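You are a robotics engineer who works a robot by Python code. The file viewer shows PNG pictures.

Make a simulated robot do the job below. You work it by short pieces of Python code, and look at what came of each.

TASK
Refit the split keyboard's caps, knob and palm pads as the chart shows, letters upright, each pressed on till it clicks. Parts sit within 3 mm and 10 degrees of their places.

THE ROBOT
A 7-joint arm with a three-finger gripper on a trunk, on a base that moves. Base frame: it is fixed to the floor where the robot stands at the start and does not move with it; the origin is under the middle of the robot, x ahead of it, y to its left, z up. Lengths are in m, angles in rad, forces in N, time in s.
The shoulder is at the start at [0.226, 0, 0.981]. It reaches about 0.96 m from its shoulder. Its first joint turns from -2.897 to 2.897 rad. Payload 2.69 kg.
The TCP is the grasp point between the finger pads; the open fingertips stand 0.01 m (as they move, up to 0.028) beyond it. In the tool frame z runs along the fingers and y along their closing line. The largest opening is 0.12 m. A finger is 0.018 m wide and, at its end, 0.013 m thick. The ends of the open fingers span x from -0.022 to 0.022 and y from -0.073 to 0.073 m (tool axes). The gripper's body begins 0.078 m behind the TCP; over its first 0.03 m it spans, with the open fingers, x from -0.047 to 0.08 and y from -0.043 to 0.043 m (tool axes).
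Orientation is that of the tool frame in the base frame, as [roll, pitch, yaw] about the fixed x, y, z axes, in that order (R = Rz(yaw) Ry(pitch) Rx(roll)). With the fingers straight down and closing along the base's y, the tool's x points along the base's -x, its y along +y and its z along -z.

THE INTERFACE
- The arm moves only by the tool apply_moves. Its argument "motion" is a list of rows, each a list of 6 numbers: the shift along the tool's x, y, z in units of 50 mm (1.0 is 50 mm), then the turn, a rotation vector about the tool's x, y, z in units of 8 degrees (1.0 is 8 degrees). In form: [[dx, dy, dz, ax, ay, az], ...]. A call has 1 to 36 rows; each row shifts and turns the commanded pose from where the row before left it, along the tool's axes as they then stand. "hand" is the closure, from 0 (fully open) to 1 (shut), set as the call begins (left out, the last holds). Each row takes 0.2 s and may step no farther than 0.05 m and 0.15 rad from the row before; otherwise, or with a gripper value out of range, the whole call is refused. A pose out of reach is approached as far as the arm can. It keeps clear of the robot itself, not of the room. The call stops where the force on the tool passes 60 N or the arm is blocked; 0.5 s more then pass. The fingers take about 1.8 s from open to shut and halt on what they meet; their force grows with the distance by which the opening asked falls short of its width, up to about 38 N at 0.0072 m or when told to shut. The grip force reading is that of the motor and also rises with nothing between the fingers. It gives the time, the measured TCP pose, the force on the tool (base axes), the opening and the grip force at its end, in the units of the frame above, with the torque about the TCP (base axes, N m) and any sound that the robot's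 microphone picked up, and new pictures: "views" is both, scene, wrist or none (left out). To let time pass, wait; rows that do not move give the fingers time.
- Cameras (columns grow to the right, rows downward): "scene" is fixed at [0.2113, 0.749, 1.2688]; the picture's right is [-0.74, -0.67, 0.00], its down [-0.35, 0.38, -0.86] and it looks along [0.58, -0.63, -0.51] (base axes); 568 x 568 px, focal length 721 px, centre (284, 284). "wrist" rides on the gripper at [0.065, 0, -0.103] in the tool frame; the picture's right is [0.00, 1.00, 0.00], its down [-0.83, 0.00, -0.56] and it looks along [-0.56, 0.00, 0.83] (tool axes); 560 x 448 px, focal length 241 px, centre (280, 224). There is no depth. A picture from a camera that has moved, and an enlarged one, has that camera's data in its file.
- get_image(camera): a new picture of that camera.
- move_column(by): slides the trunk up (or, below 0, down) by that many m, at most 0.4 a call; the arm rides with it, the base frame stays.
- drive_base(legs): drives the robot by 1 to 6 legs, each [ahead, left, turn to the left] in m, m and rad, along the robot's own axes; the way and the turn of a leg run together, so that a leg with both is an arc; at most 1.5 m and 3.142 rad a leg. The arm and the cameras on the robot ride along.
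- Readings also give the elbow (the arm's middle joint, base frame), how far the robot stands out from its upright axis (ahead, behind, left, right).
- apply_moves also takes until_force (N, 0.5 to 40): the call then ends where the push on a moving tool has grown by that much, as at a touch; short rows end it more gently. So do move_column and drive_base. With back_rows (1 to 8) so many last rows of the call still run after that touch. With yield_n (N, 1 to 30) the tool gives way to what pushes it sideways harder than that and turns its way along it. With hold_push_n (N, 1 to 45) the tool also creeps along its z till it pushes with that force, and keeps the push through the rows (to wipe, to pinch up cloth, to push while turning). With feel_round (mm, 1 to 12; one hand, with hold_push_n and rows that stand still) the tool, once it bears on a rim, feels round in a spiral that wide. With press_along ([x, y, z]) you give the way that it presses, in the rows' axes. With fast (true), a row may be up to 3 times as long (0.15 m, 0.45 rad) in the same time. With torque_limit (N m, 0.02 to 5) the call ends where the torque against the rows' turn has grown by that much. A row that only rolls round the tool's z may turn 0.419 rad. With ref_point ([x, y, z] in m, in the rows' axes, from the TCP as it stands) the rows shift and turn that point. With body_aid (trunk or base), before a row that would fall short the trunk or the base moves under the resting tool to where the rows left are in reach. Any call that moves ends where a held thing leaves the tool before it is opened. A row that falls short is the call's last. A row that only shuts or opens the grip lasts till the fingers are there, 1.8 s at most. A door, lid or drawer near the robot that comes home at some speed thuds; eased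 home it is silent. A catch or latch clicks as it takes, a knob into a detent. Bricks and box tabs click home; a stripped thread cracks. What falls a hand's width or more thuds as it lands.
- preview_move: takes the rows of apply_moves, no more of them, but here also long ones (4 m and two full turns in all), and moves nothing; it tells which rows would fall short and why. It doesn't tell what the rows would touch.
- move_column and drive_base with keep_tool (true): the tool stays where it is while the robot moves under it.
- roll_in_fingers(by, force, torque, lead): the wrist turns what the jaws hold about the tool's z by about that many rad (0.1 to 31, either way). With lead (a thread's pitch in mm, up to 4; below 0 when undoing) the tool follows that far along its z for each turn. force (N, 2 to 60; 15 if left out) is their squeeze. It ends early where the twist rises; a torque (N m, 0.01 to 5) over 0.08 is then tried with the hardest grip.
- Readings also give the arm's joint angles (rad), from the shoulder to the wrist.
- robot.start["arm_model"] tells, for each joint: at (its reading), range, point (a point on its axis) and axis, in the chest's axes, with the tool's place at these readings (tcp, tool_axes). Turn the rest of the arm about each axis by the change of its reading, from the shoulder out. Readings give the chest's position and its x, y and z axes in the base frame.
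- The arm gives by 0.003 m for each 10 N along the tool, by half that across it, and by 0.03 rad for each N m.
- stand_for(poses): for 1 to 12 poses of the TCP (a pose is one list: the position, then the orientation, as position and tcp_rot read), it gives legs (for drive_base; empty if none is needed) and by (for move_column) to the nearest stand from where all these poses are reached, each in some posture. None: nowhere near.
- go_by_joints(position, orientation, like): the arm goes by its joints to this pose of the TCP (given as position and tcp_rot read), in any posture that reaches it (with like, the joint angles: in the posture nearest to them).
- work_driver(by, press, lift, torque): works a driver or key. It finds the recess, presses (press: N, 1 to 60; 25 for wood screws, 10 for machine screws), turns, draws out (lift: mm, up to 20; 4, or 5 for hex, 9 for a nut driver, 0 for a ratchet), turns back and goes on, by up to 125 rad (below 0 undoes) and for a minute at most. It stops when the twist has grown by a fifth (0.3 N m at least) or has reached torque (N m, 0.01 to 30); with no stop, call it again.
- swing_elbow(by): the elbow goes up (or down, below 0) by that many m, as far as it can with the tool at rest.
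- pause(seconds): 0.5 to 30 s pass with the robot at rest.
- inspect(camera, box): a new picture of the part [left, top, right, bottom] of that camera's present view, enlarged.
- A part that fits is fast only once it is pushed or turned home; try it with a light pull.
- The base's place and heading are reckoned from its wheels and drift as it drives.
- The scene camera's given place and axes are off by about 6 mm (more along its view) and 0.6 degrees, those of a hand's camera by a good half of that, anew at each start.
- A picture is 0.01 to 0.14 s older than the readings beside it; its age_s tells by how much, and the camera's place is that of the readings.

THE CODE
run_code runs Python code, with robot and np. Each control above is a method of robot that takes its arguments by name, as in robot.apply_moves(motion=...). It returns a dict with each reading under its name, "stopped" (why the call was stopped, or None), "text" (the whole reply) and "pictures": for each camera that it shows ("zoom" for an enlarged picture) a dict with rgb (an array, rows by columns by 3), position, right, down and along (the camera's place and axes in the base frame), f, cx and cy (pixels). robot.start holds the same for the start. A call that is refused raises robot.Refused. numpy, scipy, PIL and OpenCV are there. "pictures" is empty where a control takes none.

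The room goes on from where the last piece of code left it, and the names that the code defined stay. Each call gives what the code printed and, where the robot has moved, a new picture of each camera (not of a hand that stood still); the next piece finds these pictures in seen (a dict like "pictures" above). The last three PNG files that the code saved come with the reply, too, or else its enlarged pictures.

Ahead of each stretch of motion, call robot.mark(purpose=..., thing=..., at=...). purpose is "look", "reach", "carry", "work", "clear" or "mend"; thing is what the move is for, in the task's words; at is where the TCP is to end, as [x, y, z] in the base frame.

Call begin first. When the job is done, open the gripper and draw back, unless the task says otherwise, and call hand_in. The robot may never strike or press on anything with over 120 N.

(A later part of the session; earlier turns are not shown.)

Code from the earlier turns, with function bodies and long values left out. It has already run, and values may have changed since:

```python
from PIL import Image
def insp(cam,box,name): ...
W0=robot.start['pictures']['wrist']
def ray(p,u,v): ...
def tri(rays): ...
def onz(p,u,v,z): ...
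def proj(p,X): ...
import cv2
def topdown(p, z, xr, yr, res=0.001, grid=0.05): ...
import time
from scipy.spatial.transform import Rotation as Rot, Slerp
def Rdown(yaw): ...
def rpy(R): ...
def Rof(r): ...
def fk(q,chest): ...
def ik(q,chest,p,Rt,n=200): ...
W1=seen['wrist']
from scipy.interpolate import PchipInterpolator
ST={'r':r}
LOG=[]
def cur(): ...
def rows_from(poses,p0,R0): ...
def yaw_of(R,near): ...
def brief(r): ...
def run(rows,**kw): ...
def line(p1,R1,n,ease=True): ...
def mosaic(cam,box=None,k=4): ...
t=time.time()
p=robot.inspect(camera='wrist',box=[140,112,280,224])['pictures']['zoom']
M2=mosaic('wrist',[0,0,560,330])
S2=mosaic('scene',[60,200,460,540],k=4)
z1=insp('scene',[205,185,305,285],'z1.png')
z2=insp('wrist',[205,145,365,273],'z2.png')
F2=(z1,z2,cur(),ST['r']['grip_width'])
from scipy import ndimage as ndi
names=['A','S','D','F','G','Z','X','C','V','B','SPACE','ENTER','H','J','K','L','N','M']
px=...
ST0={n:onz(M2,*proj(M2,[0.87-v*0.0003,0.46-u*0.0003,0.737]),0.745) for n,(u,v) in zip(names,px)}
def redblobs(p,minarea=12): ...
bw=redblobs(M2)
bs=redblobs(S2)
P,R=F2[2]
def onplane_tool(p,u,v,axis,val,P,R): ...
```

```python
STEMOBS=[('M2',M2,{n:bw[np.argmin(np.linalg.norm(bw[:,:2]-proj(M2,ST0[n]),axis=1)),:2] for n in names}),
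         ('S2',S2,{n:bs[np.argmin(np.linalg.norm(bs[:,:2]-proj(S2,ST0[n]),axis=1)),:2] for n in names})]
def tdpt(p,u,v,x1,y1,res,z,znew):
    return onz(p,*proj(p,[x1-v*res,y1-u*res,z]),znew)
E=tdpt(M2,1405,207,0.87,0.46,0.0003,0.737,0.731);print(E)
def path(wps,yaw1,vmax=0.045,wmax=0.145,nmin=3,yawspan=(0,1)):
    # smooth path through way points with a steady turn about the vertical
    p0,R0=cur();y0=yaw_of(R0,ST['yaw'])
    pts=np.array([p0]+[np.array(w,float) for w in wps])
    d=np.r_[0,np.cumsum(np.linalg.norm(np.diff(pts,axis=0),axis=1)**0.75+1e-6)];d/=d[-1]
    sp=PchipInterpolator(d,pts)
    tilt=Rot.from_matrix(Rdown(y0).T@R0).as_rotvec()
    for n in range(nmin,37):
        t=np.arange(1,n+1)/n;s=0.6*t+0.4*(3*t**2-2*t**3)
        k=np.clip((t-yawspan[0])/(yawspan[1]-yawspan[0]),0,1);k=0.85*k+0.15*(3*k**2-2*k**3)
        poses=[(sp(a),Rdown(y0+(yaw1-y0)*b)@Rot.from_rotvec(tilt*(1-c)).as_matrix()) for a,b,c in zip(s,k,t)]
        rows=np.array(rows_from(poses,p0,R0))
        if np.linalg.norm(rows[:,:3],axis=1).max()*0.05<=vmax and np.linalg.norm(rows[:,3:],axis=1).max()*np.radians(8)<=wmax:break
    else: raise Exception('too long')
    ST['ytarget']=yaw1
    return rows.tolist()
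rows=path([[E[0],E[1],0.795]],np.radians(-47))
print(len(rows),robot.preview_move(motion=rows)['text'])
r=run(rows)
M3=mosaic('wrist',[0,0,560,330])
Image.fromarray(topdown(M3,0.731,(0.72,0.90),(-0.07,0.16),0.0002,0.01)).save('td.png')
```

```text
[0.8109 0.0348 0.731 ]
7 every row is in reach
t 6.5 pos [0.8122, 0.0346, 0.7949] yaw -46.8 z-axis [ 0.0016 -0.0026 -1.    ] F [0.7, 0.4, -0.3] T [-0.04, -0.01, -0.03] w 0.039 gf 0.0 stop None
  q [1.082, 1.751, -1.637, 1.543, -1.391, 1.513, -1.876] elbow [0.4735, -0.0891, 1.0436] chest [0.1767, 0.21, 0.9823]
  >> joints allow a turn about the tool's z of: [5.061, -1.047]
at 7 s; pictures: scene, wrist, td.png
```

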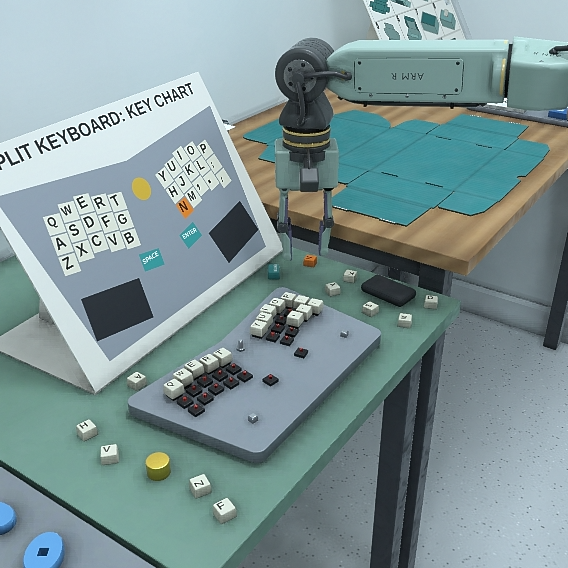

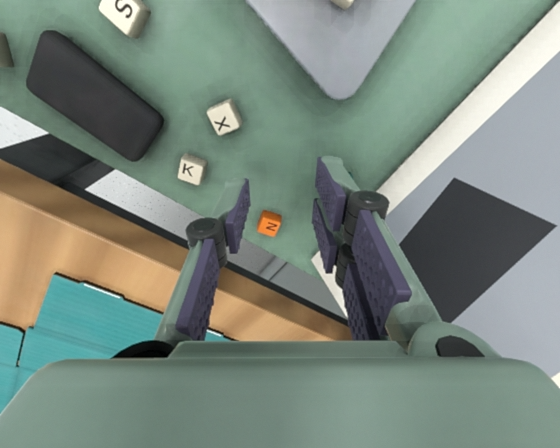

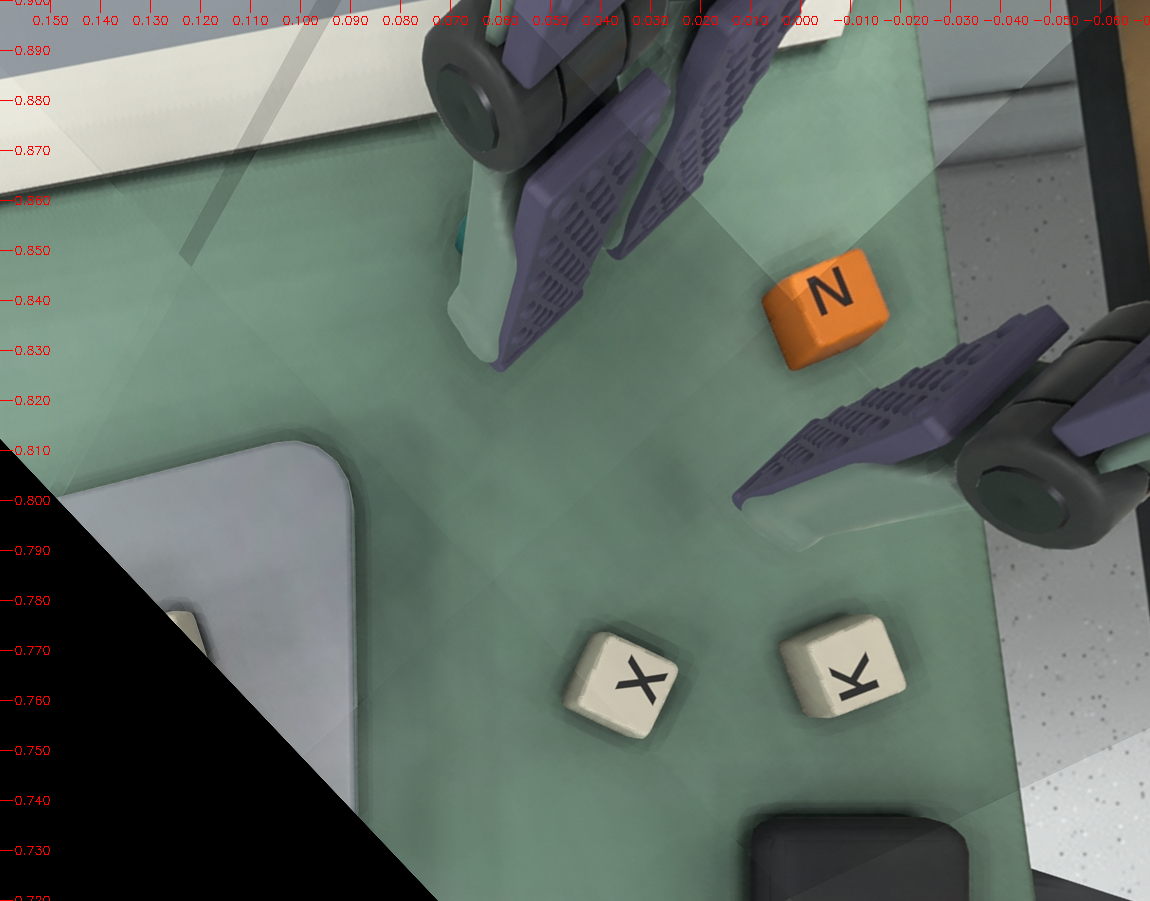

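```python
z1=insp('scene',[245,225,340,320],'z1.png')
S3=mosaic('scene',[60,200,460,540],k=4)
a=topdown(S2,0.724,(0.55,0.92),(-0.08,0.5),0.0006,0.02);b=topdown(S3,0.724,(0.55,0.92),(-0.08,0.5),0.0006,0.02)
Image.fromarray(np.vstack([a,b])).save('td.png')
```

```text
at 7 s; pictures: z1.png, td.png
```

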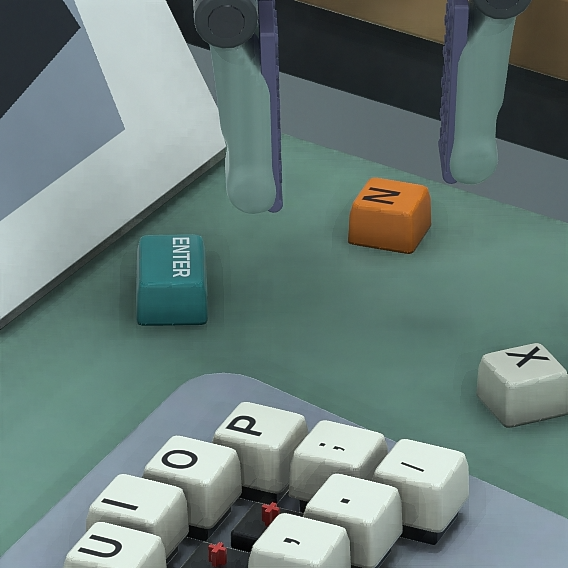

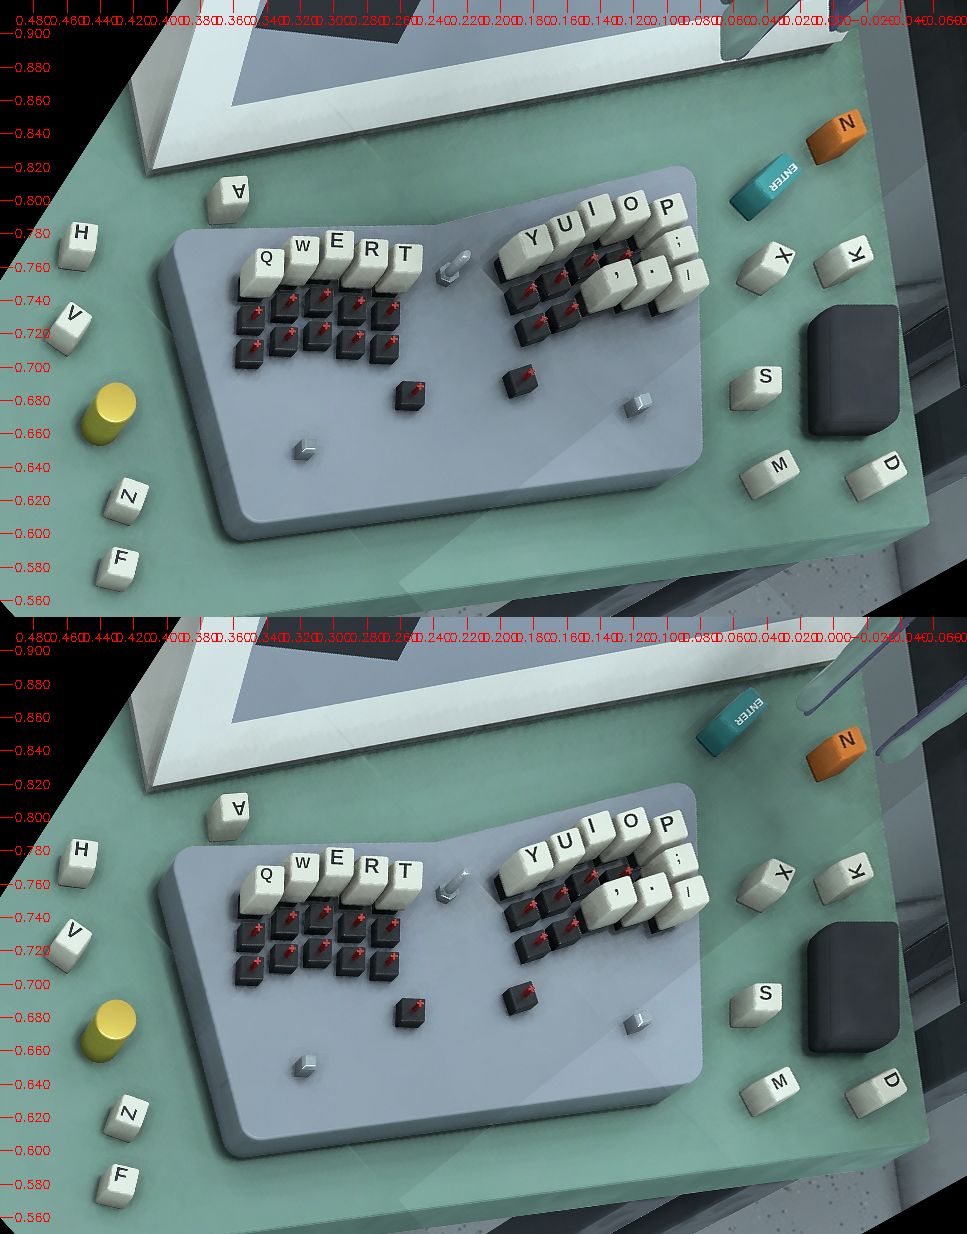

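```python
P,R=cur()
print(R.T@(M3['position']-P),R.T@M3['along'],R.T@M3['right'])
print(R.T@(np.array(seen['wrist']['position'])-P),seen['wrist']['position'],M3['position'])
g=robot.get_image(camera='wrist');print(g['text'],g.keys(),{k:v for k,v in g['pictures']['wrist'].items() if k!='rgb'})
for nm,W,rr in [('0',W0,robot.start),('2',M2,LOG[0]),('3',M3,LOG[1])]:
    R_=Rof(rr);print(nm,R_.T@(np.array(W['position'])-rr['position']),R_.T@np.array(W['along']),R_.T@np.array(W['right']))
    pf,Rf,_,_=fk(rr['joint angles'],np.array(rr['chest position']));print('   fk',pf-rr['position'],Rf.T@(np.array(W['position'])-pf))
```

```text
[ 0.0644  0.0005 -0.1026] [-0.5549  0.002   0.8319] [0.0058 1.     0.0014]
[ 0.0644  0.0005 -0.1026] [0.7684 0.0822 0.8973] [0.7684 0.0822 0.8973]
taken dict_keys(['stopped', 'text', 'taken', 'pictures']) {'position': array([0.7684, 0.0822, 0.8973]), 'right': array([ 0.7255,  0.6882, -0.002 ]), 'down': array([ 0.5722, -0.6016,  0.5575]), 'along': array([ 0.3824, -0.4056, -0.8302]), 'f': 241.3, 'cx': 280.0, 'cy': 224.0, 'age_s': 0.036}
0 [ 0.0656 -0.0001 -0.1043] [-0.5557  0.0021  0.8314] [0.0052 1.     0.0008]
   fk [-0.0003  0.0015  0.001 ] [ 0.0654 -0.0014 -0.1032]
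2 [ 0.0645 -0.0015 -0.1027] [-0.5572  0.0014  0.8305] [0.0048 1.     0.0015]
   fk [0.0008 0.0027 0.0005] [ 0.0651 -0.0038 -0.1024]
3 [ 0.0644  0.0005 -0.1026] [-0.5549  0.002   0.8319] [0.0058 1.     0.0014]
   fk [ 0.0009  0.0031 -0.001 ] [ 0.0629 -0.0024 -0.1035]
at 7 s; pictures: none, as the robot has not moved
```

```python
from scipy.optimize import least_squares
def patch(p,X,half=0.014,res=0.0001,yaw=0.0):
    n=int(round(2*half/res));a=(np.arange(n)+0.5)*res-half
    A,B=np.meshgrid(-a,-a,indexing='ij')
    c,s=np.cos(yaw),np.sin(yaw)
    Pn=np.stack([X[0]+c*A-s*B,X[1]+s*A+c*B,np.full_like(A,X[2])],-1)
    uv=proj(p,Pn).astype(np.float32)
    return cv2.remap(p['rgb'],uv[...,0]-0.5,uv[...,1]-0.5,cv2.INTER_CUBIC),Pn
def letter(p,X,half=0.009):
    im,Pn=patch(p,X,half)
    g=im[...,0].astype(float)
    g=cv2.GaussianBlur(g,(0,0),1)
    hi=np.percentile(g,70);lo=g.min()
    m=g<(hi+lo)/2
    lab,n=ndi.label(m);best=None
    for i in range(1,n+1):
        mm=lab==i
        if mm.sum()<150 or mm[0].any() or mm[-1].any() or mm[:,0].any() or mm[:,-1].any():continue
        c=Pn[mm].mean(0);d=np.linalg.norm(c-X)
        if best is None or d<best[0]:best=(d,c,mm.sum())
    if best is None:return None
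    return proj(p,best[1])
VIEWS={'M2':M2,'M3':M3,'S2':S2}
OBS=[]
for vn,p,dd in STEMOBS:
    for n,uv in dd.items():OBS.append((vn,'st'+n,uv))
def fromtd(p,u,v,x1,y1,res,z):return np.array([x1-v*res,y1-u*res,z])
L2={'N':(1538,106),'X':(1413,360),'K':(1551,360),'S':(1375,593),'A':(376,238),'H':(77,317),'Q':(316,425),'W':(388,401),'E':(455,391),'R':(525,408),'T':(593,416),'Y':(847,385),'U':(914,358),'O':(1046,317),'P':(1119,323)}
LS={'N':(847,123),'X':(783,255),'K':(856,254),'S':(765,376),'A':(238,190),'H':(81,232),'Q':(266,257),'W':(302,246),'E':(336,240),'R':(371,248),'T':(404,253),'Y':(532,237),'U':(565,224),'O':(631,204),'P':(667,207)}
for n in L2:
    zz=0.731 if n in 'NXKSAH' else 0.755
    a=letter(M2,tdpt(M2,*L2[n],0.87,0.46,0.0003,0.737,zz),0.007);b=letter(S2,tdpt(S2,*LS[n],0.92,0.5,0.0006,0.724,zz-0.005),0.007)
    print(n,a,b)
    if a is not None:OBS.append(('M2','L'+n,a))
    if b is not None:OBS.append(('S2','L'+n,b))
for n,uv in {'N':(830,290),'X':(641,681),'K':(855,677)}.items():
    a=letter(M3,fromtd(M3,*uv,0.9,0.16,0.0002,0.731),0.007);print(n,a);OBS.append(('M3','L'+n,a))
CAL={'w':np.zeros(6),'s':np.zeros(6)}
def corr(p,c=None):
    if c is None:c=CAL['w' if p['cam']=='wrist' else 's']
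    B=np.array([p['right'],p['down'],p['along']]).T
    U,_,Vt=np.linalg.svd(B);B=U@Vt
    B2=B@Rot.from_rotvec(c[3:]).as_matrix()
    q=dict(p);q['position']=np.array(p['position'])+B@c[:3];q['right'],q['down'],q['along']=B2.T
    return q
def BA(verbose=True,extra=None):
    pts=sorted({o[1] for o in OBS});pts=[n for n in pts if sum(o[1]==n for o in OBS)>1]
    obs=[o for o in OBS if o[1] in pts];ix={n:i for i,n in enumerate(pts)}
    X0=np.array([tri([ray(corr(VIEWS[o[0]]),*o[2]) for o in obs if o[1]==n])[0] for n in pts])
    byv={}
    for o in obs:byv.setdefault(o[0],[]).append(o)
    byv={v:(np.array([ix[o[1]] for o in l]),np.array([o[2] for o in l])) for v,l in byv.items()}
    def res(x,split=False):
        X=x[12:].reshape(-1,3);out=[]
        for v,(ii,uv) in byv.items():
            p=VIEWS[v];q=corr(p,x[:6] if p['cam']=='wrist' else x[6:12])
            e=(proj(q,X[ii])-uv)*(np.linalg.norm(X[ii]-q['position'],axis=1)/q['f'])[:,None]
            out.append(e.ravel()/(0.0001 if p['cam']=='wrist' else 0.0002))
        if split:return out
        out+= [x[:3]/0.003,x[3:6]/0.006,x[6:9]/0.008,x[9:12]/0.012]
        if extra:out.append(extra({n:X[i] for n,i in ix.items()}))
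        return np.concatenate(out)
    s=least_squares(res,np.r_[CAL['w'],CAL['s'],X0.ravel()],x_scale=0.001,loss='soft_l1',f_scale=2)
    CAL['w']=s.x[:6];CAL['s']=s.x[6:12]
    sd=np.sqrt(np.diag(np.linalg.inv(s.jac.T@s.jac)))
    if verbose:
        print('w',CAL['w'],'+-',sd[:6]);print('s',CAL['s'],'+-',sd[6:12])
        print({v:round(float(np.sqrt(np.mean(e**2))),2) for v,e in zip(byv,res(s.x,True))})
    return {n:s.x[12:].reshape(-1,3)[i] for n,i in ix.items()}
PTS=BA()
for n in PTS:print(n,PTS[n])
print([round(np.linalg.norm(PTS['st'+a]-PTS['st'+b]),5) for a,b in ['AZ','SX','DC','FV','GB','HN','JM']])
```

```text
N [480.6633 860.2671] [1235.1096 1031.0406]
X [516.7075 603.6633] [1333.1658 1138.6922]
K [350.6791 603.2449] [1406.6856 1093.9544]
S [457.3814 280.4151] [1474.5425 1221.9524]
A [1692.6847  740.7232] [ 553.0981 1506.5263]
H [2064.4092  658.9656] [ 334.5595 1702.0017]
Q [1844.0215  527.1941] [ 681.3515 1537.4082]
W [1744.427   557.8711] [ 720.6056 1493.9381]
E [1659.3761  571.3393] [ 762.8898 1459.8068]
R [1579.481   551.4259] [ 824.28   1435.3607]
T [1499.2098  542.4547] [ 876.1412 1409.4594]
Y [1184.6298  578.1288] [1024.6715 1298.2451]
U [1105.8497  607.634 ] [1049.042  1266.2915]
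O [955.0908 655.9089] [1100.1709 1207.2533]
P [872.499  651.0931] [1143.372  1184.7941]
N [1086.4902  907.0671]
X [888.5525 496.5479]
K [748.2762 678.5829]
w [ 0.0001  0.0008 -0.0007  0.0015  0.0014  0.    ] +- [0.0015 0.0019 0.0025 0.0046 0.0035 0.0044]
s [0.0007 0.0049 0.0072 0.0074 0.0013 0.0029] +- [0.0042 0.0048 0.0053 0.0042 0.0042 0.0049]
{'M2': 0.09, 'S2': 0.11, 'M3': 0.37}
LA [0.8032 0.3542 0.7277]
LE [0.7491 0.3168 0.7513]
LH [0.7789 0.448  0.7274]
LK [ 0.7641 -0.0124  0.7289]
LN [ 0.8434 -0.0072  0.729 ]
LO [0.7698 0.1492 0.7519]
LP [0.7686 0.129  0.752 ]
LQ [0.7391 0.3561 0.7512]
LR [0.7446 0.2967 0.7514]
LS [0.6924 0.0427 0.7287]
LT [0.7426 0.2776 0.7515]
LU [0.7578 0.1864 0.7517]
LW [0.746  0.3357 0.7513]
LX [0.7642 0.0311 0.7287]
LY [0.7508 0.2051 0.7517]
stA [0.7172 0.3547 0.7431]
stB [0.7002 0.277  0.7433]
stC [0.708  0.3159 0.7432]
stD [0.7275 0.315  0.7432]
stENTER [0.6813 0.1979 0.7436]
stF [0.7226 0.2956 0.7434]
stG [0.7198 0.2761 0.7434]
stH [0.7303 0.1964 0.7436]
stJ [0.738  0.1784 0.7438]
stK [0.7478 0.1608 0.7438]
stL [0.7499 0.141  0.7438]
stM [0.7194 0.1725 0.7437]
stN [0.7117 0.1905 0.7437]
stS [0.7243 0.3347 0.7432]
stSPACE [0.6729 0.2621 0.7434]
stV [0.7031 0.2965 0.7433]
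stX [0.7048 0.3356 0.7432]
stZ [0.6976 0.3555 0.7432]
[np.float64(0.01961), np.float64(0.01956), np.float64(0.01951), np.float64(0.01953), np.float64(0.01959), np.float64(0.01956), np.float64(0.01954)]
at 7 s; pictures: none, as the robot has not moved
```

```python
MT=np.array([0.0648,-0.0004,-0.1032])
al=np.array([-0.556,0.0018,0.8313]);al/=np.linalg.norm(al);rt=np.array([0.0053,1,0.0012]);rt-=al*(rt@al);rt/=np.linalg.norm(rt)
MR=np.array([rt,np.cross(al,rt),al]).T
def hand(p):
    B=np.array([p['right'],p['down'],p['along']]).T;U,_,Vt=np.linalg.svd(B);B=U@Vt
    R=B@MR.T;return np.array(p['position'])-R@MT,R
def zoom(cam,box,name=None):
    p=robot.inspect(camera=cam,box=[int(round(b)) for b in box])['pictures']['zoom'];p=dict(p);p['cam']=cam
    if name:Image.fromarray(p['rgb']).save(name)
    return p
F2[0]['cam']='scene';F2[1]['cam']='wrist'
P,R=hand(M2);print(P,LOG[0]['position'])
for nm,a,b in [('single near',(418,362),(152,120)),('single far',(355,337),(158,214)),('double near',(330,453),(393,43))]:
    X,e=tri([ray(corr(F2[0]),*a),ray(corr(F2[1]),*b)]);print(nm,R.T@(X-P),e[0])
for nm,b,xv in [('single near',(152,119),0.009),('single far',(158,215),-0.009),('double near',(393,42),0.022),('d near far',(387,145),0.004),('d far near',(381,188),-0.004),('d far far',(375,275),-0.022)]:
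    print(nm,onplane_tool(corr(F2[1]),*b,0,xv,P,R),onplane_tool(corr(F2[1]),*b,2,0.028,P,R))
print(hand(M3)[0],LOG[1]['position'])
def drawcap(im,Pn,p,c,yaw,top=(0.0145,0.0145),base=(0.018,0.018),h=0.011,col=(255,0,0)):
    # overlay of a cap model (c = middle of its top face) on a patch
    z=Pn[0,0,2];o=Pn[0,0,:2];ex=Pn[1,0,:2]-o;ey=Pn[0,1,:2]-o
    Rz=Rot.from_euler('z',yaw).as_matrix();cs=[]
    for (a,b),dz in ((top,0),(base,-h)):
        q=[]
        for sx,sy in ((1,1),(1,-1),(-1,-1),(-1,1)):
            X=c+Rz@[sx*a/2,sy*b/2,dz];Y=p['position']+(X-p['position'])*(z-p['position'][2])/(X[2]-p['position'][2])
            q.append([(Y[:2]-o)@ey/(ey@ey),(Y[:2]-o)@ex/(ex@ex)])
        cs.append(np.array(q))
    for q,cc in zip(cs,(col,(0,0,255))):cv2.polylines(im,[np.round(q*16).astype(np.int32)],True,cc,1,cv2.LINE_AA,4)
    return im
def look(X,half=0.02,cam='wrist'):
    p=dict(robot.get_image(camera=cam)['pictures'][cam]);p['cam']=cam
    uv=proj(corr(p),X);W,H=(560,448) if cam=='wrist' else (568,568)
    d=(np.asarray(X)-p['position'])@p['along'];k=max(half*p['f']/d*1.4,H/12)
    return zoom(cam,[max(0,uv[0]-k*W/H),max(0,uv[1]-k),min(W,uv[0]+k*W/H),min(H,uv[1]+k)])
ims=[]
for n,yaw in (('N',20),('X',-118),('K',110)):
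    z=corr(look(PTS['L'+n]));im,Pn=patch(z,PTS['L'+n],0.018,0.00008,np.radians(yaw));ims.append(im)
Image.fromarray(np.hstack(ims)).save('a.png')
```

```text
[0.7513 0.1897 0.8785] [0.7509, 0.1908, 0.8789]
single near [ 0.0079 -0.0188  0.0288] 0.0005064269527613553
single far [-0.0106 -0.0189  0.0292] 0.0003307384724394824
double near [0.0204 0.021  0.0303] 5.628509508056811e-05
single near [ 0.009  -0.0181  0.0256] [ 0.008  -0.0184  0.028 ]
single far [-0.009  -0.0182  0.0255] [-0.0104 -0.0186  0.028 ]
double near [0.022  0.0204 0.0258] [0.0213 0.0207 0.028 ]
d near far [0.004  0.0211 0.0269] [0.0035 0.0213 0.028 ]
d far near [-0.004   0.0207  0.0266] [-0.0047  0.021   0.028 ]
d far far [-0.022   0.0211  0.0263] [-0.0231  0.0214  0.028 ]
[0.8131 0.035  0.7942] [0.8122, 0.0346, 0.7949]
at 7 s; pictures: a.png
```

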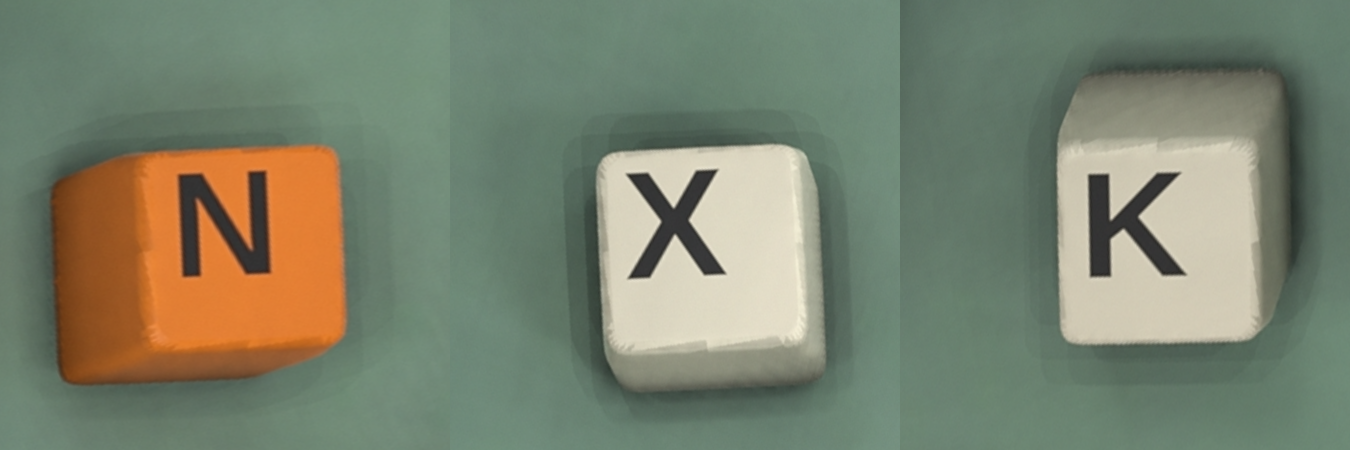

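```python
from scipy.spatial import ConvexHull
DIM=dict(top=0.0162,base=0.0178,h=0.011,r=0.0012,dl=0.0)
def capverts(d):
    out=[];an=np.radians([0,22.5,45,67.5,90])
    for w,dz,r in ((d['top']-0.0012,0,d['r']*0.6),(d['top'],-0.0007,d['r']),(d['base'],-d['h']+0.0006,d['r']),(d['base']-0.001,-d['h'],d['r']*0.6)):
        for k,(sx,sy) in enumerate(((1,1),(-1,1),(-1,-1),(1,-1))):
            for a in an+k*np.pi/2:
                out.append([sx*(w/2-r)+r*np.cos(a),sy*(w/2+d['dl']/2-r)+r*np.sin(a),dz])
    return np.array(out)
def capness(im,kind):
    f=cv2.GaussianBlur(im.astype(np.float32),(0,0),1.0);Rr,G,B=f[...,0],f[...,1],f[...,2];s=Rr+G+B+10
    if kind=='teal':return (B-Rr)/s
    if kind=='orange':return (Rr-B)/s*0.3
    return (2*Rr-G-B)/s
def sil(p,c,yaw,d,Rt=None):
    V=capverts(d)@(Rot.from_euler('z',yaw).as_matrix() if Rt is None else Rt).T+c
    uv=proj(p,V);return uv[ConvexHull(uv).vertices]
def edgepts(p,c,yaw,d,kind,rng,n=120,valid=None):
    H=sil(p,c,yaw,d);mm=p['f']/((c-p['position'])@p['along'])
    x0,y0=np.maximum(H.min(0)-rng*mm-10,0).astype(int);x1,y1=(H.max(0)+rng*mm+10).astype(int)
    C=capness(p['rgb'][y0:y1,x0:x1],kind)
    Hc=np.vstack([H,H[:1]]);L=np.r_[0,np.cumsum(np.linalg.norm(np.diff(Hc,axis=0),axis=1))];out=[]
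    for s in np.linspace(0,L[-1],n,endpoint=False):
        i=np.searchsorted(L,s,'right')-1;t=(Hc[i+1]-Hc[i])/(L[i+1]-L[i]);q=Hc[i]+t*(s-L[i]);nr=np.array([t[1],-t[0]])
        if nr@(q-H.mean(0))<0:nr=-nr
        a=np.linspace(-rng*mm,rng*mm,61);pp=q+a[:,None]*nr
        v=ndi.map_coordinates(C,[pp[:,1]-0.5-y0,pp[:,0]-0.5-x0],order=1,mode='nearest')
        g=-ndi.gaussian_filter1d(v,max(1,0.00012/(2*rng/60)),order=1);j=np.argmax(g)
        if j in(0,60) or v[:max(1,j-3)].mean()-v[min(60,j+3):].mean()<0.025:continue
        if valid is not None and not valid(pp[j],nr):continue
        out.append(pp[j])
    return np.array(out)
def sdist(H,pts):
    t=np.roll(H,-1,0)-H;t/=np.linalg.norm(t,axis=1)[:,None];nr=np.c_[t[:,1],-t[:,0]]
    nr*=np.sign(((H-H.mean(0))*nr).sum(1))[:,None]
    return (pts@nr.T-(H*nr).sum(1)).max(1)
def fitcap(views,c,yaw,kind='white',d=None,free=(),valid=None):
    d=dict(d or DIM);c=np.array(c,float)
    for rng in (0.003,0.0015,0.0008):
        E=[edgepts(p,c,yaw,d,kind,rng,valid=valid) for p in views]
        def un(x):
            dd=dict(d);cc=np.array([x[0],x[1],c[2]])
            for k,v in zip(free,x[3:]):
                if k=='z':cc[2]=v
                else:dd[k]=v
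            return cc,x[2]*100,dd
        def res(x):
            cc,yy,dd=un(x)
            return np.concatenate([sdist(sil(p,cc,yy,dd),e)*((cc-p['position'])@p['along'])/p['f']/0.0001 for p,e in zip(views,E)])
        s=least_squares(res,[c[0],c[1],yaw/100]+[c[2] if k=='z' else d[k] for k in free],x_scale=0.001,loss='cauchy',f_scale=1.0,diff_step=1e-5)
        c,yaw,d=un(s.x)
    return c,yaw,d,(sum(len(e) for e in E),round(float(np.median(np.abs(s.fun))),2))
def showcap(p,c,yaw,d=None,half=0.02,res=0.0001):
    d=d or DIM
    im,Pn=patch(p,c,half,res,yaw);im=np.ascontiguousarray(im)
    o=Pn[0,0,:2];ex=Pn[1,0,:2]-o;ey=Pn[0,1,:2]-o
    Y=np.array([onz(p,*uv,c[2])[:2] for uv in sil(p,c,yaw,d)])
    q=np.c_[(Y-o)@ey/(ey@ey),(Y-o)@ex/(ex@ex)]
    cv2.polylines(im,[np.round(q*16).astype(np.int32)],True,(255,0,0),1,cv2.LINE_AA,4)
    m=im.shape[0]//2;cv2.drawMarker(im,(m,m),(0,0,255),cv2.MARKER_CROSS,14,1)
    return im
def guess(L,yaw):return L+Rot.from_euler('z',yaw).as_matrix()@[-0.0018,-0.002,0]
ims=[]
for n,yaw in (('N',22),('X',-116),('K',110)):
    y=np.radians(yaw);vs=[corr(M2),corr(look(PTS['L'+n]))]
    c,y,d,q=fitcap(vs,guess(PTS['L'+n],y),y,'orange' if n=='N' else 'white',free=('top','base','h','r'))
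    print(n,c,np.degrees(y),d,q);ims.append(np.vstack([showcap(v,c,y,d) for v in vs]))
Image.fromarray(np.hstack(ims)).save('a.png')
```

```text
N [ 0.8422 -0.0094  0.729 ] 22.111473000912788 {'top': np.float64(0.016412559967092507), 'base': np.float64(0.017829460884462595), 'h': np.float64(0.01160625142051502), 'r': np.float64(0.0017299460429825615), 'dl': 0.0} (240, 0.56)
X [0.763  0.0338 0.7287] -115.31820316074082 {'top': np.float64(0.01703896407199769), 'base': np.float64(0.018093392499612174), 'h': np.float64(0.011542495554250298), 'r': np.float64(0.0019021367417323997), 'dl': 0.0} (240, 0.51)
K [ 0.7671 -0.0131  0.7289] 111.13142365255217 {'top': np.float64(0.016640860181395378), 'base': np.float64(0.018275984347751403), 'h': np.float64(0.01181253694558568), 'r': np.float64(0.0019491611371234116), 'dl': 0.0} (240, 0.64)
at 7 s; pictures: a.png
```

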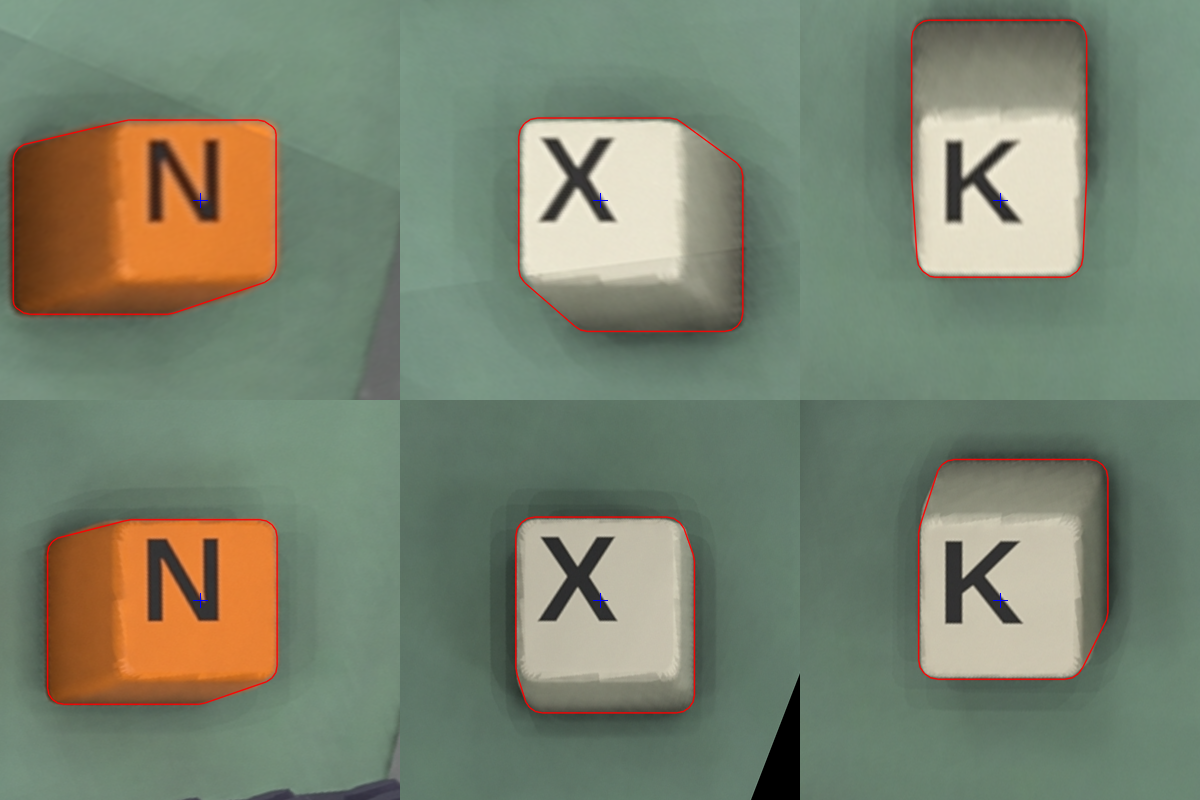

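```python
DIM.update(top=0.0167,base=0.0181,h=0.0117,r=0.0018)
def wpic():
    p=dict(robot.get_image(camera='wrist')['pictures']['wrist']);p['cam']='wrist';return p
def cur():return hand(wpic())
G=np.array([-0.0008,0.0012,0.028])   # middle of the fingertips, hand frame
def tcp_for(tip,yaw):return np.array(tip)-Rdown(yaw)@G
def tip():
    P,R=cur();return P+R@G
def H(w):return float(np.clip(1-(w-0.0006)/0.12,0,1))
def go(wps,yaw,hand=None,check=True,**kw):
    pk={k:kw.pop(k) for k in list(kw) if k in('vmax','wmax','nmin','yawspan')}
    rows=path([tcp_for(w,yaw) for w in wps],yaw,**pk)
    if check:
        t=robot.preview_move(motion=rows)['text']
        if 'every row is in reach' not in t:raise Exception(t)
    if hand is not None:kw['hand']=hand
    r=run(rows,**kw);print('  rows',len(rows),'tip',tip(),'err',(tip()-wps[-1])*1000);return r
cN=np.array([0.8422,-0.0094,0.729]);yN=np.radians(22.1)
robot.mark(purpose="reach",thing="N cap",at=list(tcp_for(cN-[0,0,0.006],yN-np.pi/2)))
r=go([cN+[0,0,0.012]],yN-np.pi/2,hand=H(0.03),nmin=4)
v=corr(look(cN));c,y,d,q=fitcap([v],cN,yN,'orange');print(c,np.degrees(y),q)
Image.fromarray(showcap(v,c,y,d,0.03)).save('a.png')
zs=look(cN+[0,0,0.012],0.035,'scene');Image.fromarray(zs['rgb']).save('b.png')
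```

```text
t 7.7 pos [0.8376, -0.01, 0.7686] yaw -67.9 z-axis [-0.0041  0.0005 -1.    ] F [0.1, -0.5, -0.3] T [0.02, -0.01, 0.0] w 0.0287 gf 0.1 stop None
  q [1.047, 1.714, -1.691, 1.363, -1.403, 1.489, -1.66] elbow [0.486, -0.0828, 1.0311] chest [0.1767, 0.21, 0.9823]
  >> joints allow a turn about the tool's z of: [4.887, -1.222]
  rows 4 tip [ 0.839  -0.011   0.7401] err [-3.2036 -1.5788 -0.8572]
[ 0.8423 -0.0093  0.729 ] 22.35270694811814 (120, 1.08)
at 8 s; pictures: scene, wrist, a.png, b.png
```

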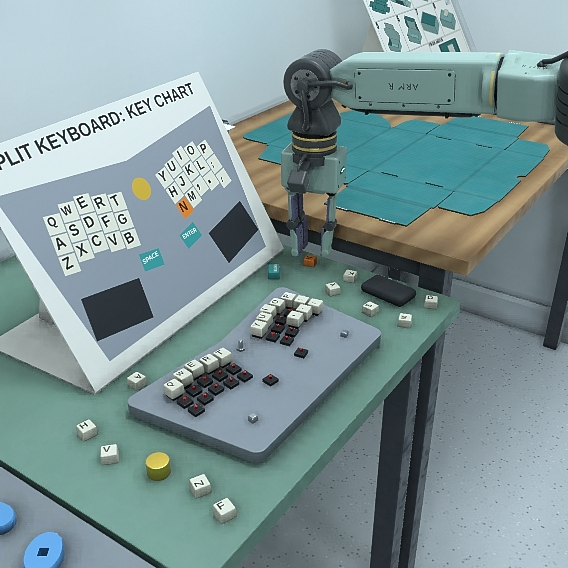

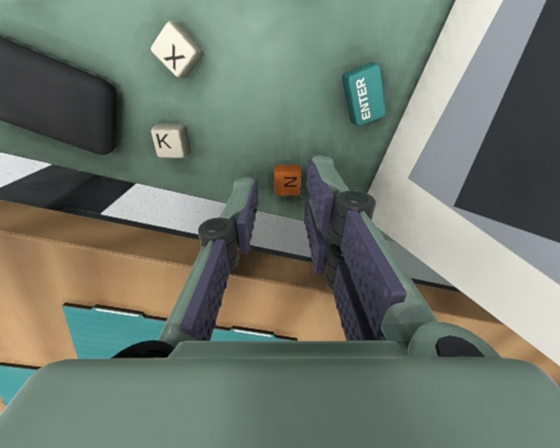

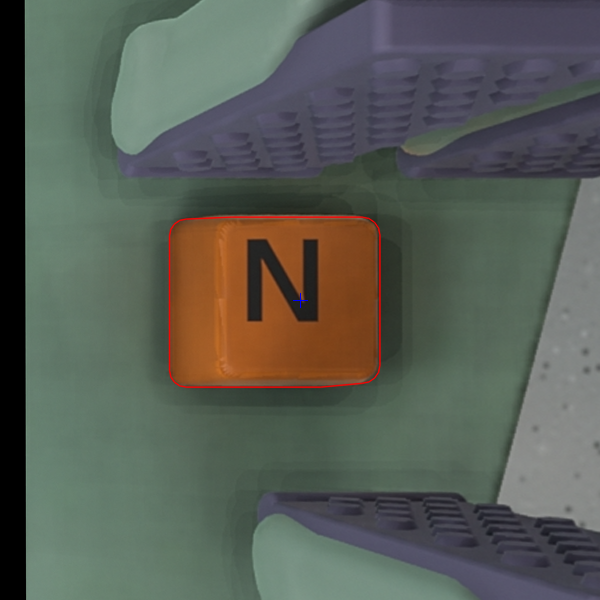

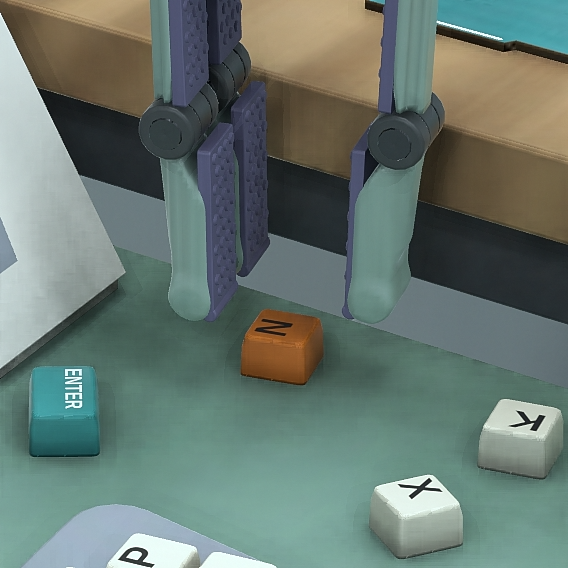

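```python
def T(p,R):M=np.eye(4);M[:3,:3]=R;M[:3,3]=p;return M
inv=np.linalg.inv
M4=mosaic('wrist',[0,0,560,220])
C=T(*hand(W1))
steps=[(T([0.5523,0.0557,0.9414],Rot.from_euler('xyz',[3.141,0.001,3.139]).as_matrix()),T([0.75,0.19,0.88],Rdown(0)),M2),
 (T(LOG[0]['position'],Rof(LOG[0])),T([E[0],E[1],0.795],Rdown(np.radians(-47))),M3),
 (T(*hand(M3)),T(tcp_for(cN+[0,0,0.012],yN-np.pi/2),Rdown(yN-np.pi/2)),M4)]
for a,b,m in steps:
    C=C@inv(a)@b;P,R=hand(m);print((P-C[:3,3])*1000,Rot.from_matrix(R@C[:3,:3].T).as_rotvec()*1000)
print(hand(W1),hand(W0))
VIEWS['M4']=M4
for n in 'NXK':
    a=letter(corr(M4),PTS['L'+n],0.007);print(n,a);OBS.append(('M4','L'+n,a))
PTS=BA()
print(PTS['LN'],PTS['LX'],PTS['stN'],PTS['stZ'])
zs=zoom('scene',[280,215,350,285],'b.png')
zw=zoom('wrist',[225,140,345,236],'a.png')
```

```text
[ 1.5807 -0.1015 -1.1121] [-0.5891 -2.1663 -4.0929]
[ 2.8698  0.9793 -1.3835] [-2.1795 -1.4761 -0.4052]
[-0.1971 -0.6882 -2.0978] [-1.3665  2.7078 -0.6864]
(array([0.5521, 0.0554, 0.941 ]), array([[-1.    ,  0.0025,  0.0003],
       [ 0.0025,  1.    ,  0.0016],
       [-0.0003,  0.0016, -1.    ]])) (array([ 0.5025, -0.1535,  0.9413]), array([[-1.    ,  0.0007,  0.0007],
       [ 0.0007,  1.    ,  0.0011],
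       [-0.0007,  0.0011, -1.    ]]))
N [1162.094   728.7373]
X [696.9598 230.3927]
K [649.8583 564.7007]
w [ 0.001   0.0005 -0.0011  0.0006  0.0026 -0.0033] +- [0.0008 0.0017 0.0024 0.0038 0.0028 0.0019]
s [ 0.0027  0.0059  0.0053  0.008  -0.0015  0.0008] +- [0.0028 0.0044 0.0034 0.0039 0.0028 0.0034]
{'M2': 0.12, 'S2': 0.11, 'M3': 0.47, 'M4': 0.25}
[ 0.8443 -0.0065  0.7287] [0.7647 0.0317 0.7286] [0.7115 0.1913 0.7435] [0.6968 0.3565 0.7428]
at 8 s; pictures: b.png, a.png
```

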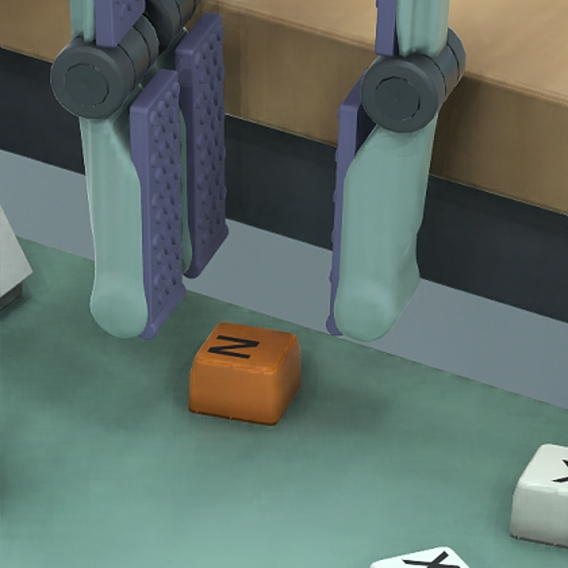

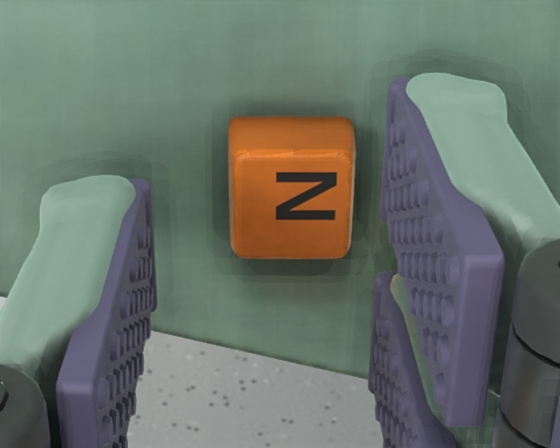

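```python
P,R=hand(M4)
for nm,a,b in [('double near',(149,338),(391,79)),('d near far',(185,292),(382,200)),('d far near',(195,278),(378,273)),('d far far',(228,234),(370,385)),('single near',(331,334),(149,180))]:
    X,e=tri([ray(corr(zs),*a),ray(corr(zw),*b)]);print(nm,R.T@(X-P),e[0])
for nm,b in [('double near',(391,79)),('d near far',(382,200)),('d far near',(378,273)),('d far far',(370,385)),('single near',(149,180)),('single far',(156,308))]:
    print(nm,onplane_tool(corr(zw),*b,2,0.028,P,R))
v=corr(look(cN));c,y,d,q=fitcap([v],[*cN[:2],0.7287],yN,'orange');print(c,np.degrees(y),q,R.T@(c-P))
```

```text
double near [0.0214 0.0175 0.0292] 0.0004740361076743167
d near far [0.0065 0.0164 0.0266] 0.0003987093201327126
d far near [-0.005   0.0176  0.0294] 0.00027493596952643594
d far far [-0.0223  0.0172  0.0283] 0.0001262747875443452
single near [ 0.0074 -0.013   0.0299] 0.00037783487161042073
double near [0.0216 0.0169 0.028 ]
d near far [0.006 0.017 0.028]
d far near [-0.0044  0.0172  0.028 ]
d far far [-0.0221  0.0173  0.028 ]
single near [ 0.0085 -0.0125  0.028 ]
single far [-0.0099 -0.0123  0.028 ]
[ 0.8431 -0.0088  0.7287] 22.203846197863932 (120, 1.08) [-0.0003  0.0059  0.0394]
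at 8 s; pictures: 118_zoom.png
```

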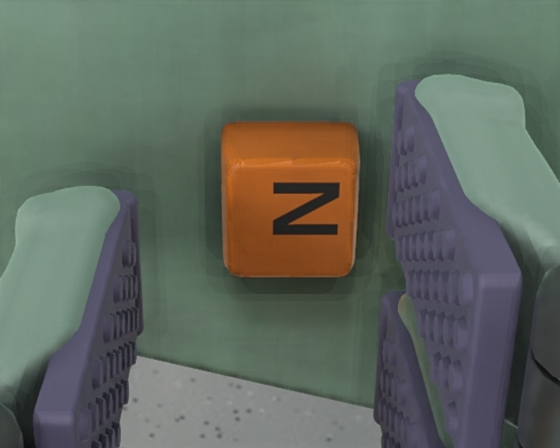

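```python
def cmount():
    c=CAL['w'];return MT+MR@c[:3],MR@Rot.from_rotvec(c[3:]).as_matrix()
t_,R_=cmount();GC=R_.T@(np.array([-0.0004,0.0023,0.0287])-t_)
def updG():
    global G
    t_,R_=cmount();G=t_+R_@GC
updG();print(G,GC)
CMD={'C':C.copy()}
TRK=[]
def run(rows,**kw):
    a=T(*cur());D=np.eye(4)
    for w in rows:D=D@T(np.array(w[:3])*0.05,Rot.from_rotvec(np.array(w[3:])*np.radians(8)).as_matrix())
    r=robot.apply_moves(motion=rows,**kw);ST['r']=r
    b=T(*cur());ST['yaw']=yaw_of(b[:3,:3],ST.get('ytarget',ST['yaw']))
    CMD['C']=CMD['C']@D
    LOG.append({k:v for k,v in r.items() if k!='pictures'});brief(r)
    A=a@D;TRK.append((a,D,b,CMD['C'].copy(),r['stopped'],r['joint angles']))
    print('  vs cmd',(b[:3,3]-CMD['C'][:3,3])*1000,'vs meas',(b[:3,3]-A[:3,3])*1000,'rot vs meas',Rot.from_matrix(b[:3,:3]@A[:3,:3].T).as_rotvec()*1000)
    return r
cN=c.copy();yN=y
r=go([cN+[0,0,0.005],cN-[0,0,0.006]],yN-np.pi/2,nmin=3)
v=corr(look(cN));c,y,d,q=fitcap([v],cN,yN,'orange');P,R=cur();print(c,np.degrees(y),q,R.T@(c-P)-G)
Image.fromarray(v['rgb']).save('a.png')
zs=zoom('scene',[280,220,350,290],'b.png')
```

```text
[-0.0004  0.0023  0.0287] [ 0.0012 -0.0195  0.147 ]
t 8.8 pos [0.8422, -0.0061, 0.7522] yaw -67.6 z-axis [-0.002  -0.0019 -1.    ] F [0.3, -0.8, -0.3] T [0.0, -0.02, -0.01] w 0.0287 gf 0.0 stop None
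  q [1.031, 1.693, -1.709, 1.354, -1.422, 1.468, -1.656] elbow [0.4864, -0.0809, 1.0219] chest [0.1768, 0.2101, 0.9823]
  >> joints allow a turn about the tool's z of: [4.887, -1.222]
  vs cmd [ 0.246   1.622  -0.7792] vs meas [0.4875 2.3353 1.3291] rot vs meas [-1.1088  1.5026  1.5949]
  rows 3 tip [ 0.8435 -0.0064  0.724 ] err [0.4436 2.3071 1.3252]
[ 0.8423 -0.0092  0.7287] 21.98988415992285 (120, 0.87) [-0.0021 -0.0022 -0.0047]
at 9 s; pictures: scene, wrist, a.png, b.png
```

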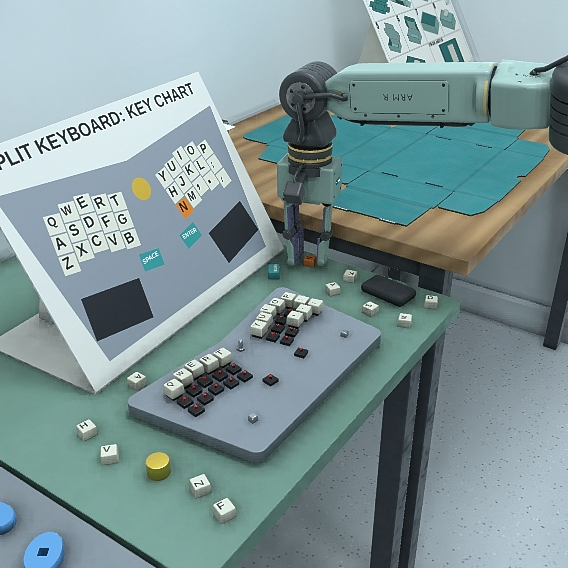

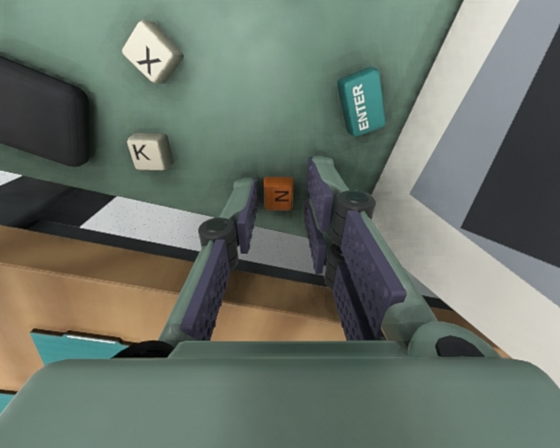

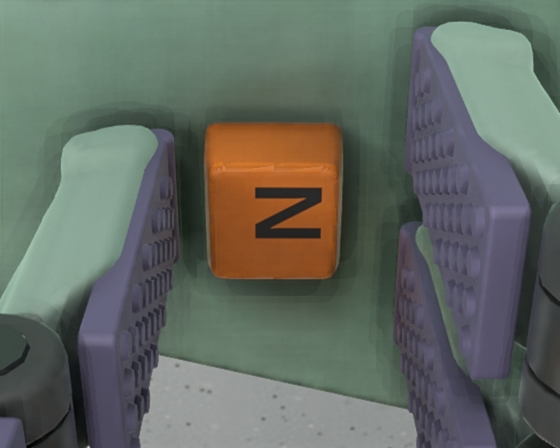

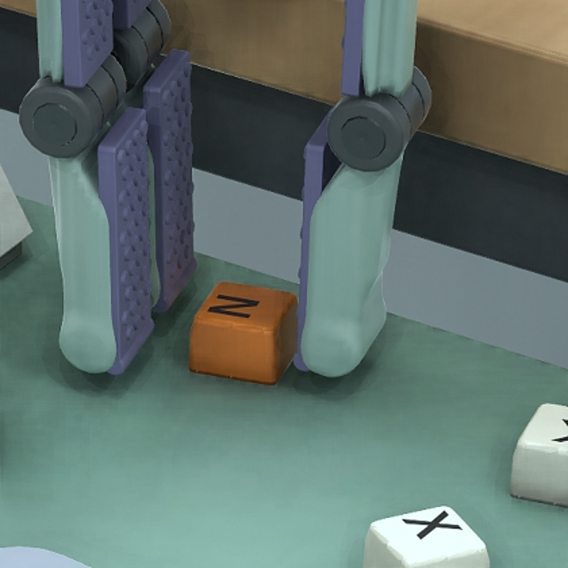

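```python
rel0=R.T@(c-P)-G
r=run([[-0.0021/0.05,-0.0018/0.05,0.001/0.05,0,0,0]])
v=corr(look(cN));c,y,d,q=fitcap([v],cN,yN,'orange');P,R=cur();print(c,np.degrees(y),q,R.T@(c-P)-G)
c2,y,d,q=fitcap([v],cN,yN,'orange',free=('z',));print(c2,np.degrees(y),q,R.T@(c2-P)-G)
```

```text
t 9.2 pos [0.8414, -0.0103, 0.7529] yaw -67.6 z-axis [-0.002  -0.0019 -1.    ] F [0.8, 0.0, 0.9] T [-0.01, -0.01, 0.0] w 0.0287 gf 0.0 stop None
  q [1.035, 1.691, -1.709, 1.351, -1.422, 1.466, -1.663] elbow [0.4899, -0.0787, 1.0215] chest [0.1767, 0.21, 0.9823]
  >> joints allow a turn about the tool's z of: [4.887, -1.222]
  vs cmd [ 0.9975 -0.4403  0.0145] vs meas [ 0.7534 -2.059   0.7836] rot vs meas [ 0.3927 -0.4587 -1.0714]
[ 0.8432 -0.0108  0.7287] 22.82937514715335 (120, 0.89) [ 0.0004 -0.0001 -0.0049]
[ 0.8434 -0.0111  0.7279] 22.807144672451706 (120, 0.54) [ 0.     -0.     -0.0041]
at 9 s; pictures: scene, wrist, 135_zoom.png
```

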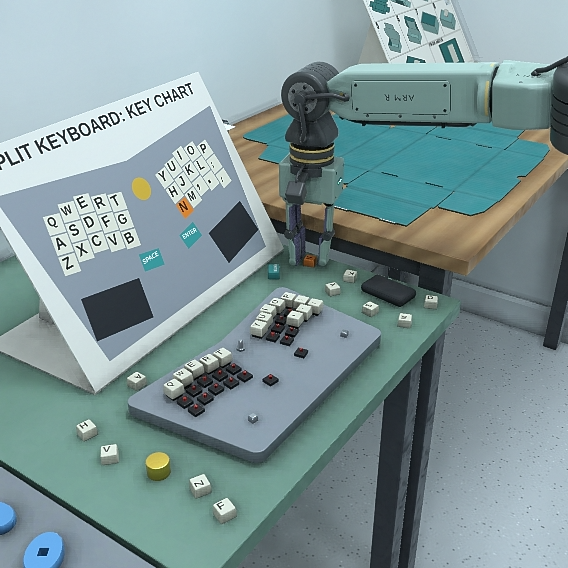

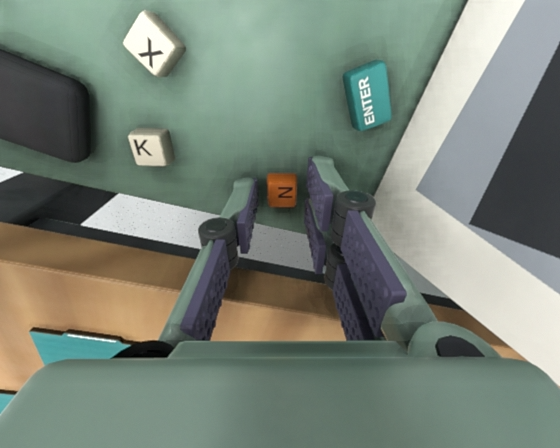

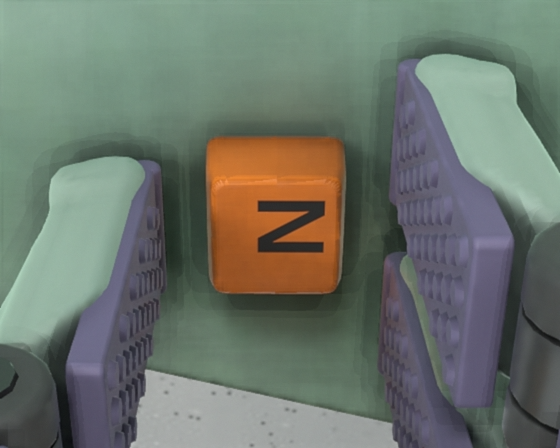

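```python
r=run([[0,0,0,0,0,0]],hand=H(0.009))
v=corr(look(cN));P,R=cur()
Image.fromarray(v['rgb']).save('a.png')
zs=zoom('scene',[280,220,350,290],'b.png')
```

```text
t 10.2 pos [0.8414, -0.0103, 0.7528] yaw -67.6 z-axis [ 0.0014  0.006  -1.    ] F [-0.3, 0.4, -0.1] T [0.0, 0.01, 0.01] w 0.0175 gf 34.3 stop None
  q [1.042, 1.688, -1.707, 1.354, -1.422, 1.459, -1.665] elbow [0.4851, -0.0845, 1.0218] chest [0.1767, 0.21, 0.9823]
  >> mean force: [-0.06, 0.04, 0.3]
  >> joints allow a turn about the tool's z of: [4.887, -1.222]
  vs cmd [ 0.915   1.0926 -2.1904] vs meas [-0.0825  1.5329 -2.2049] rot vs meas [ 7.5341 -5.6991  2.1607]
at 10 s; pictures: scene, wrist, a.png, b.png
```

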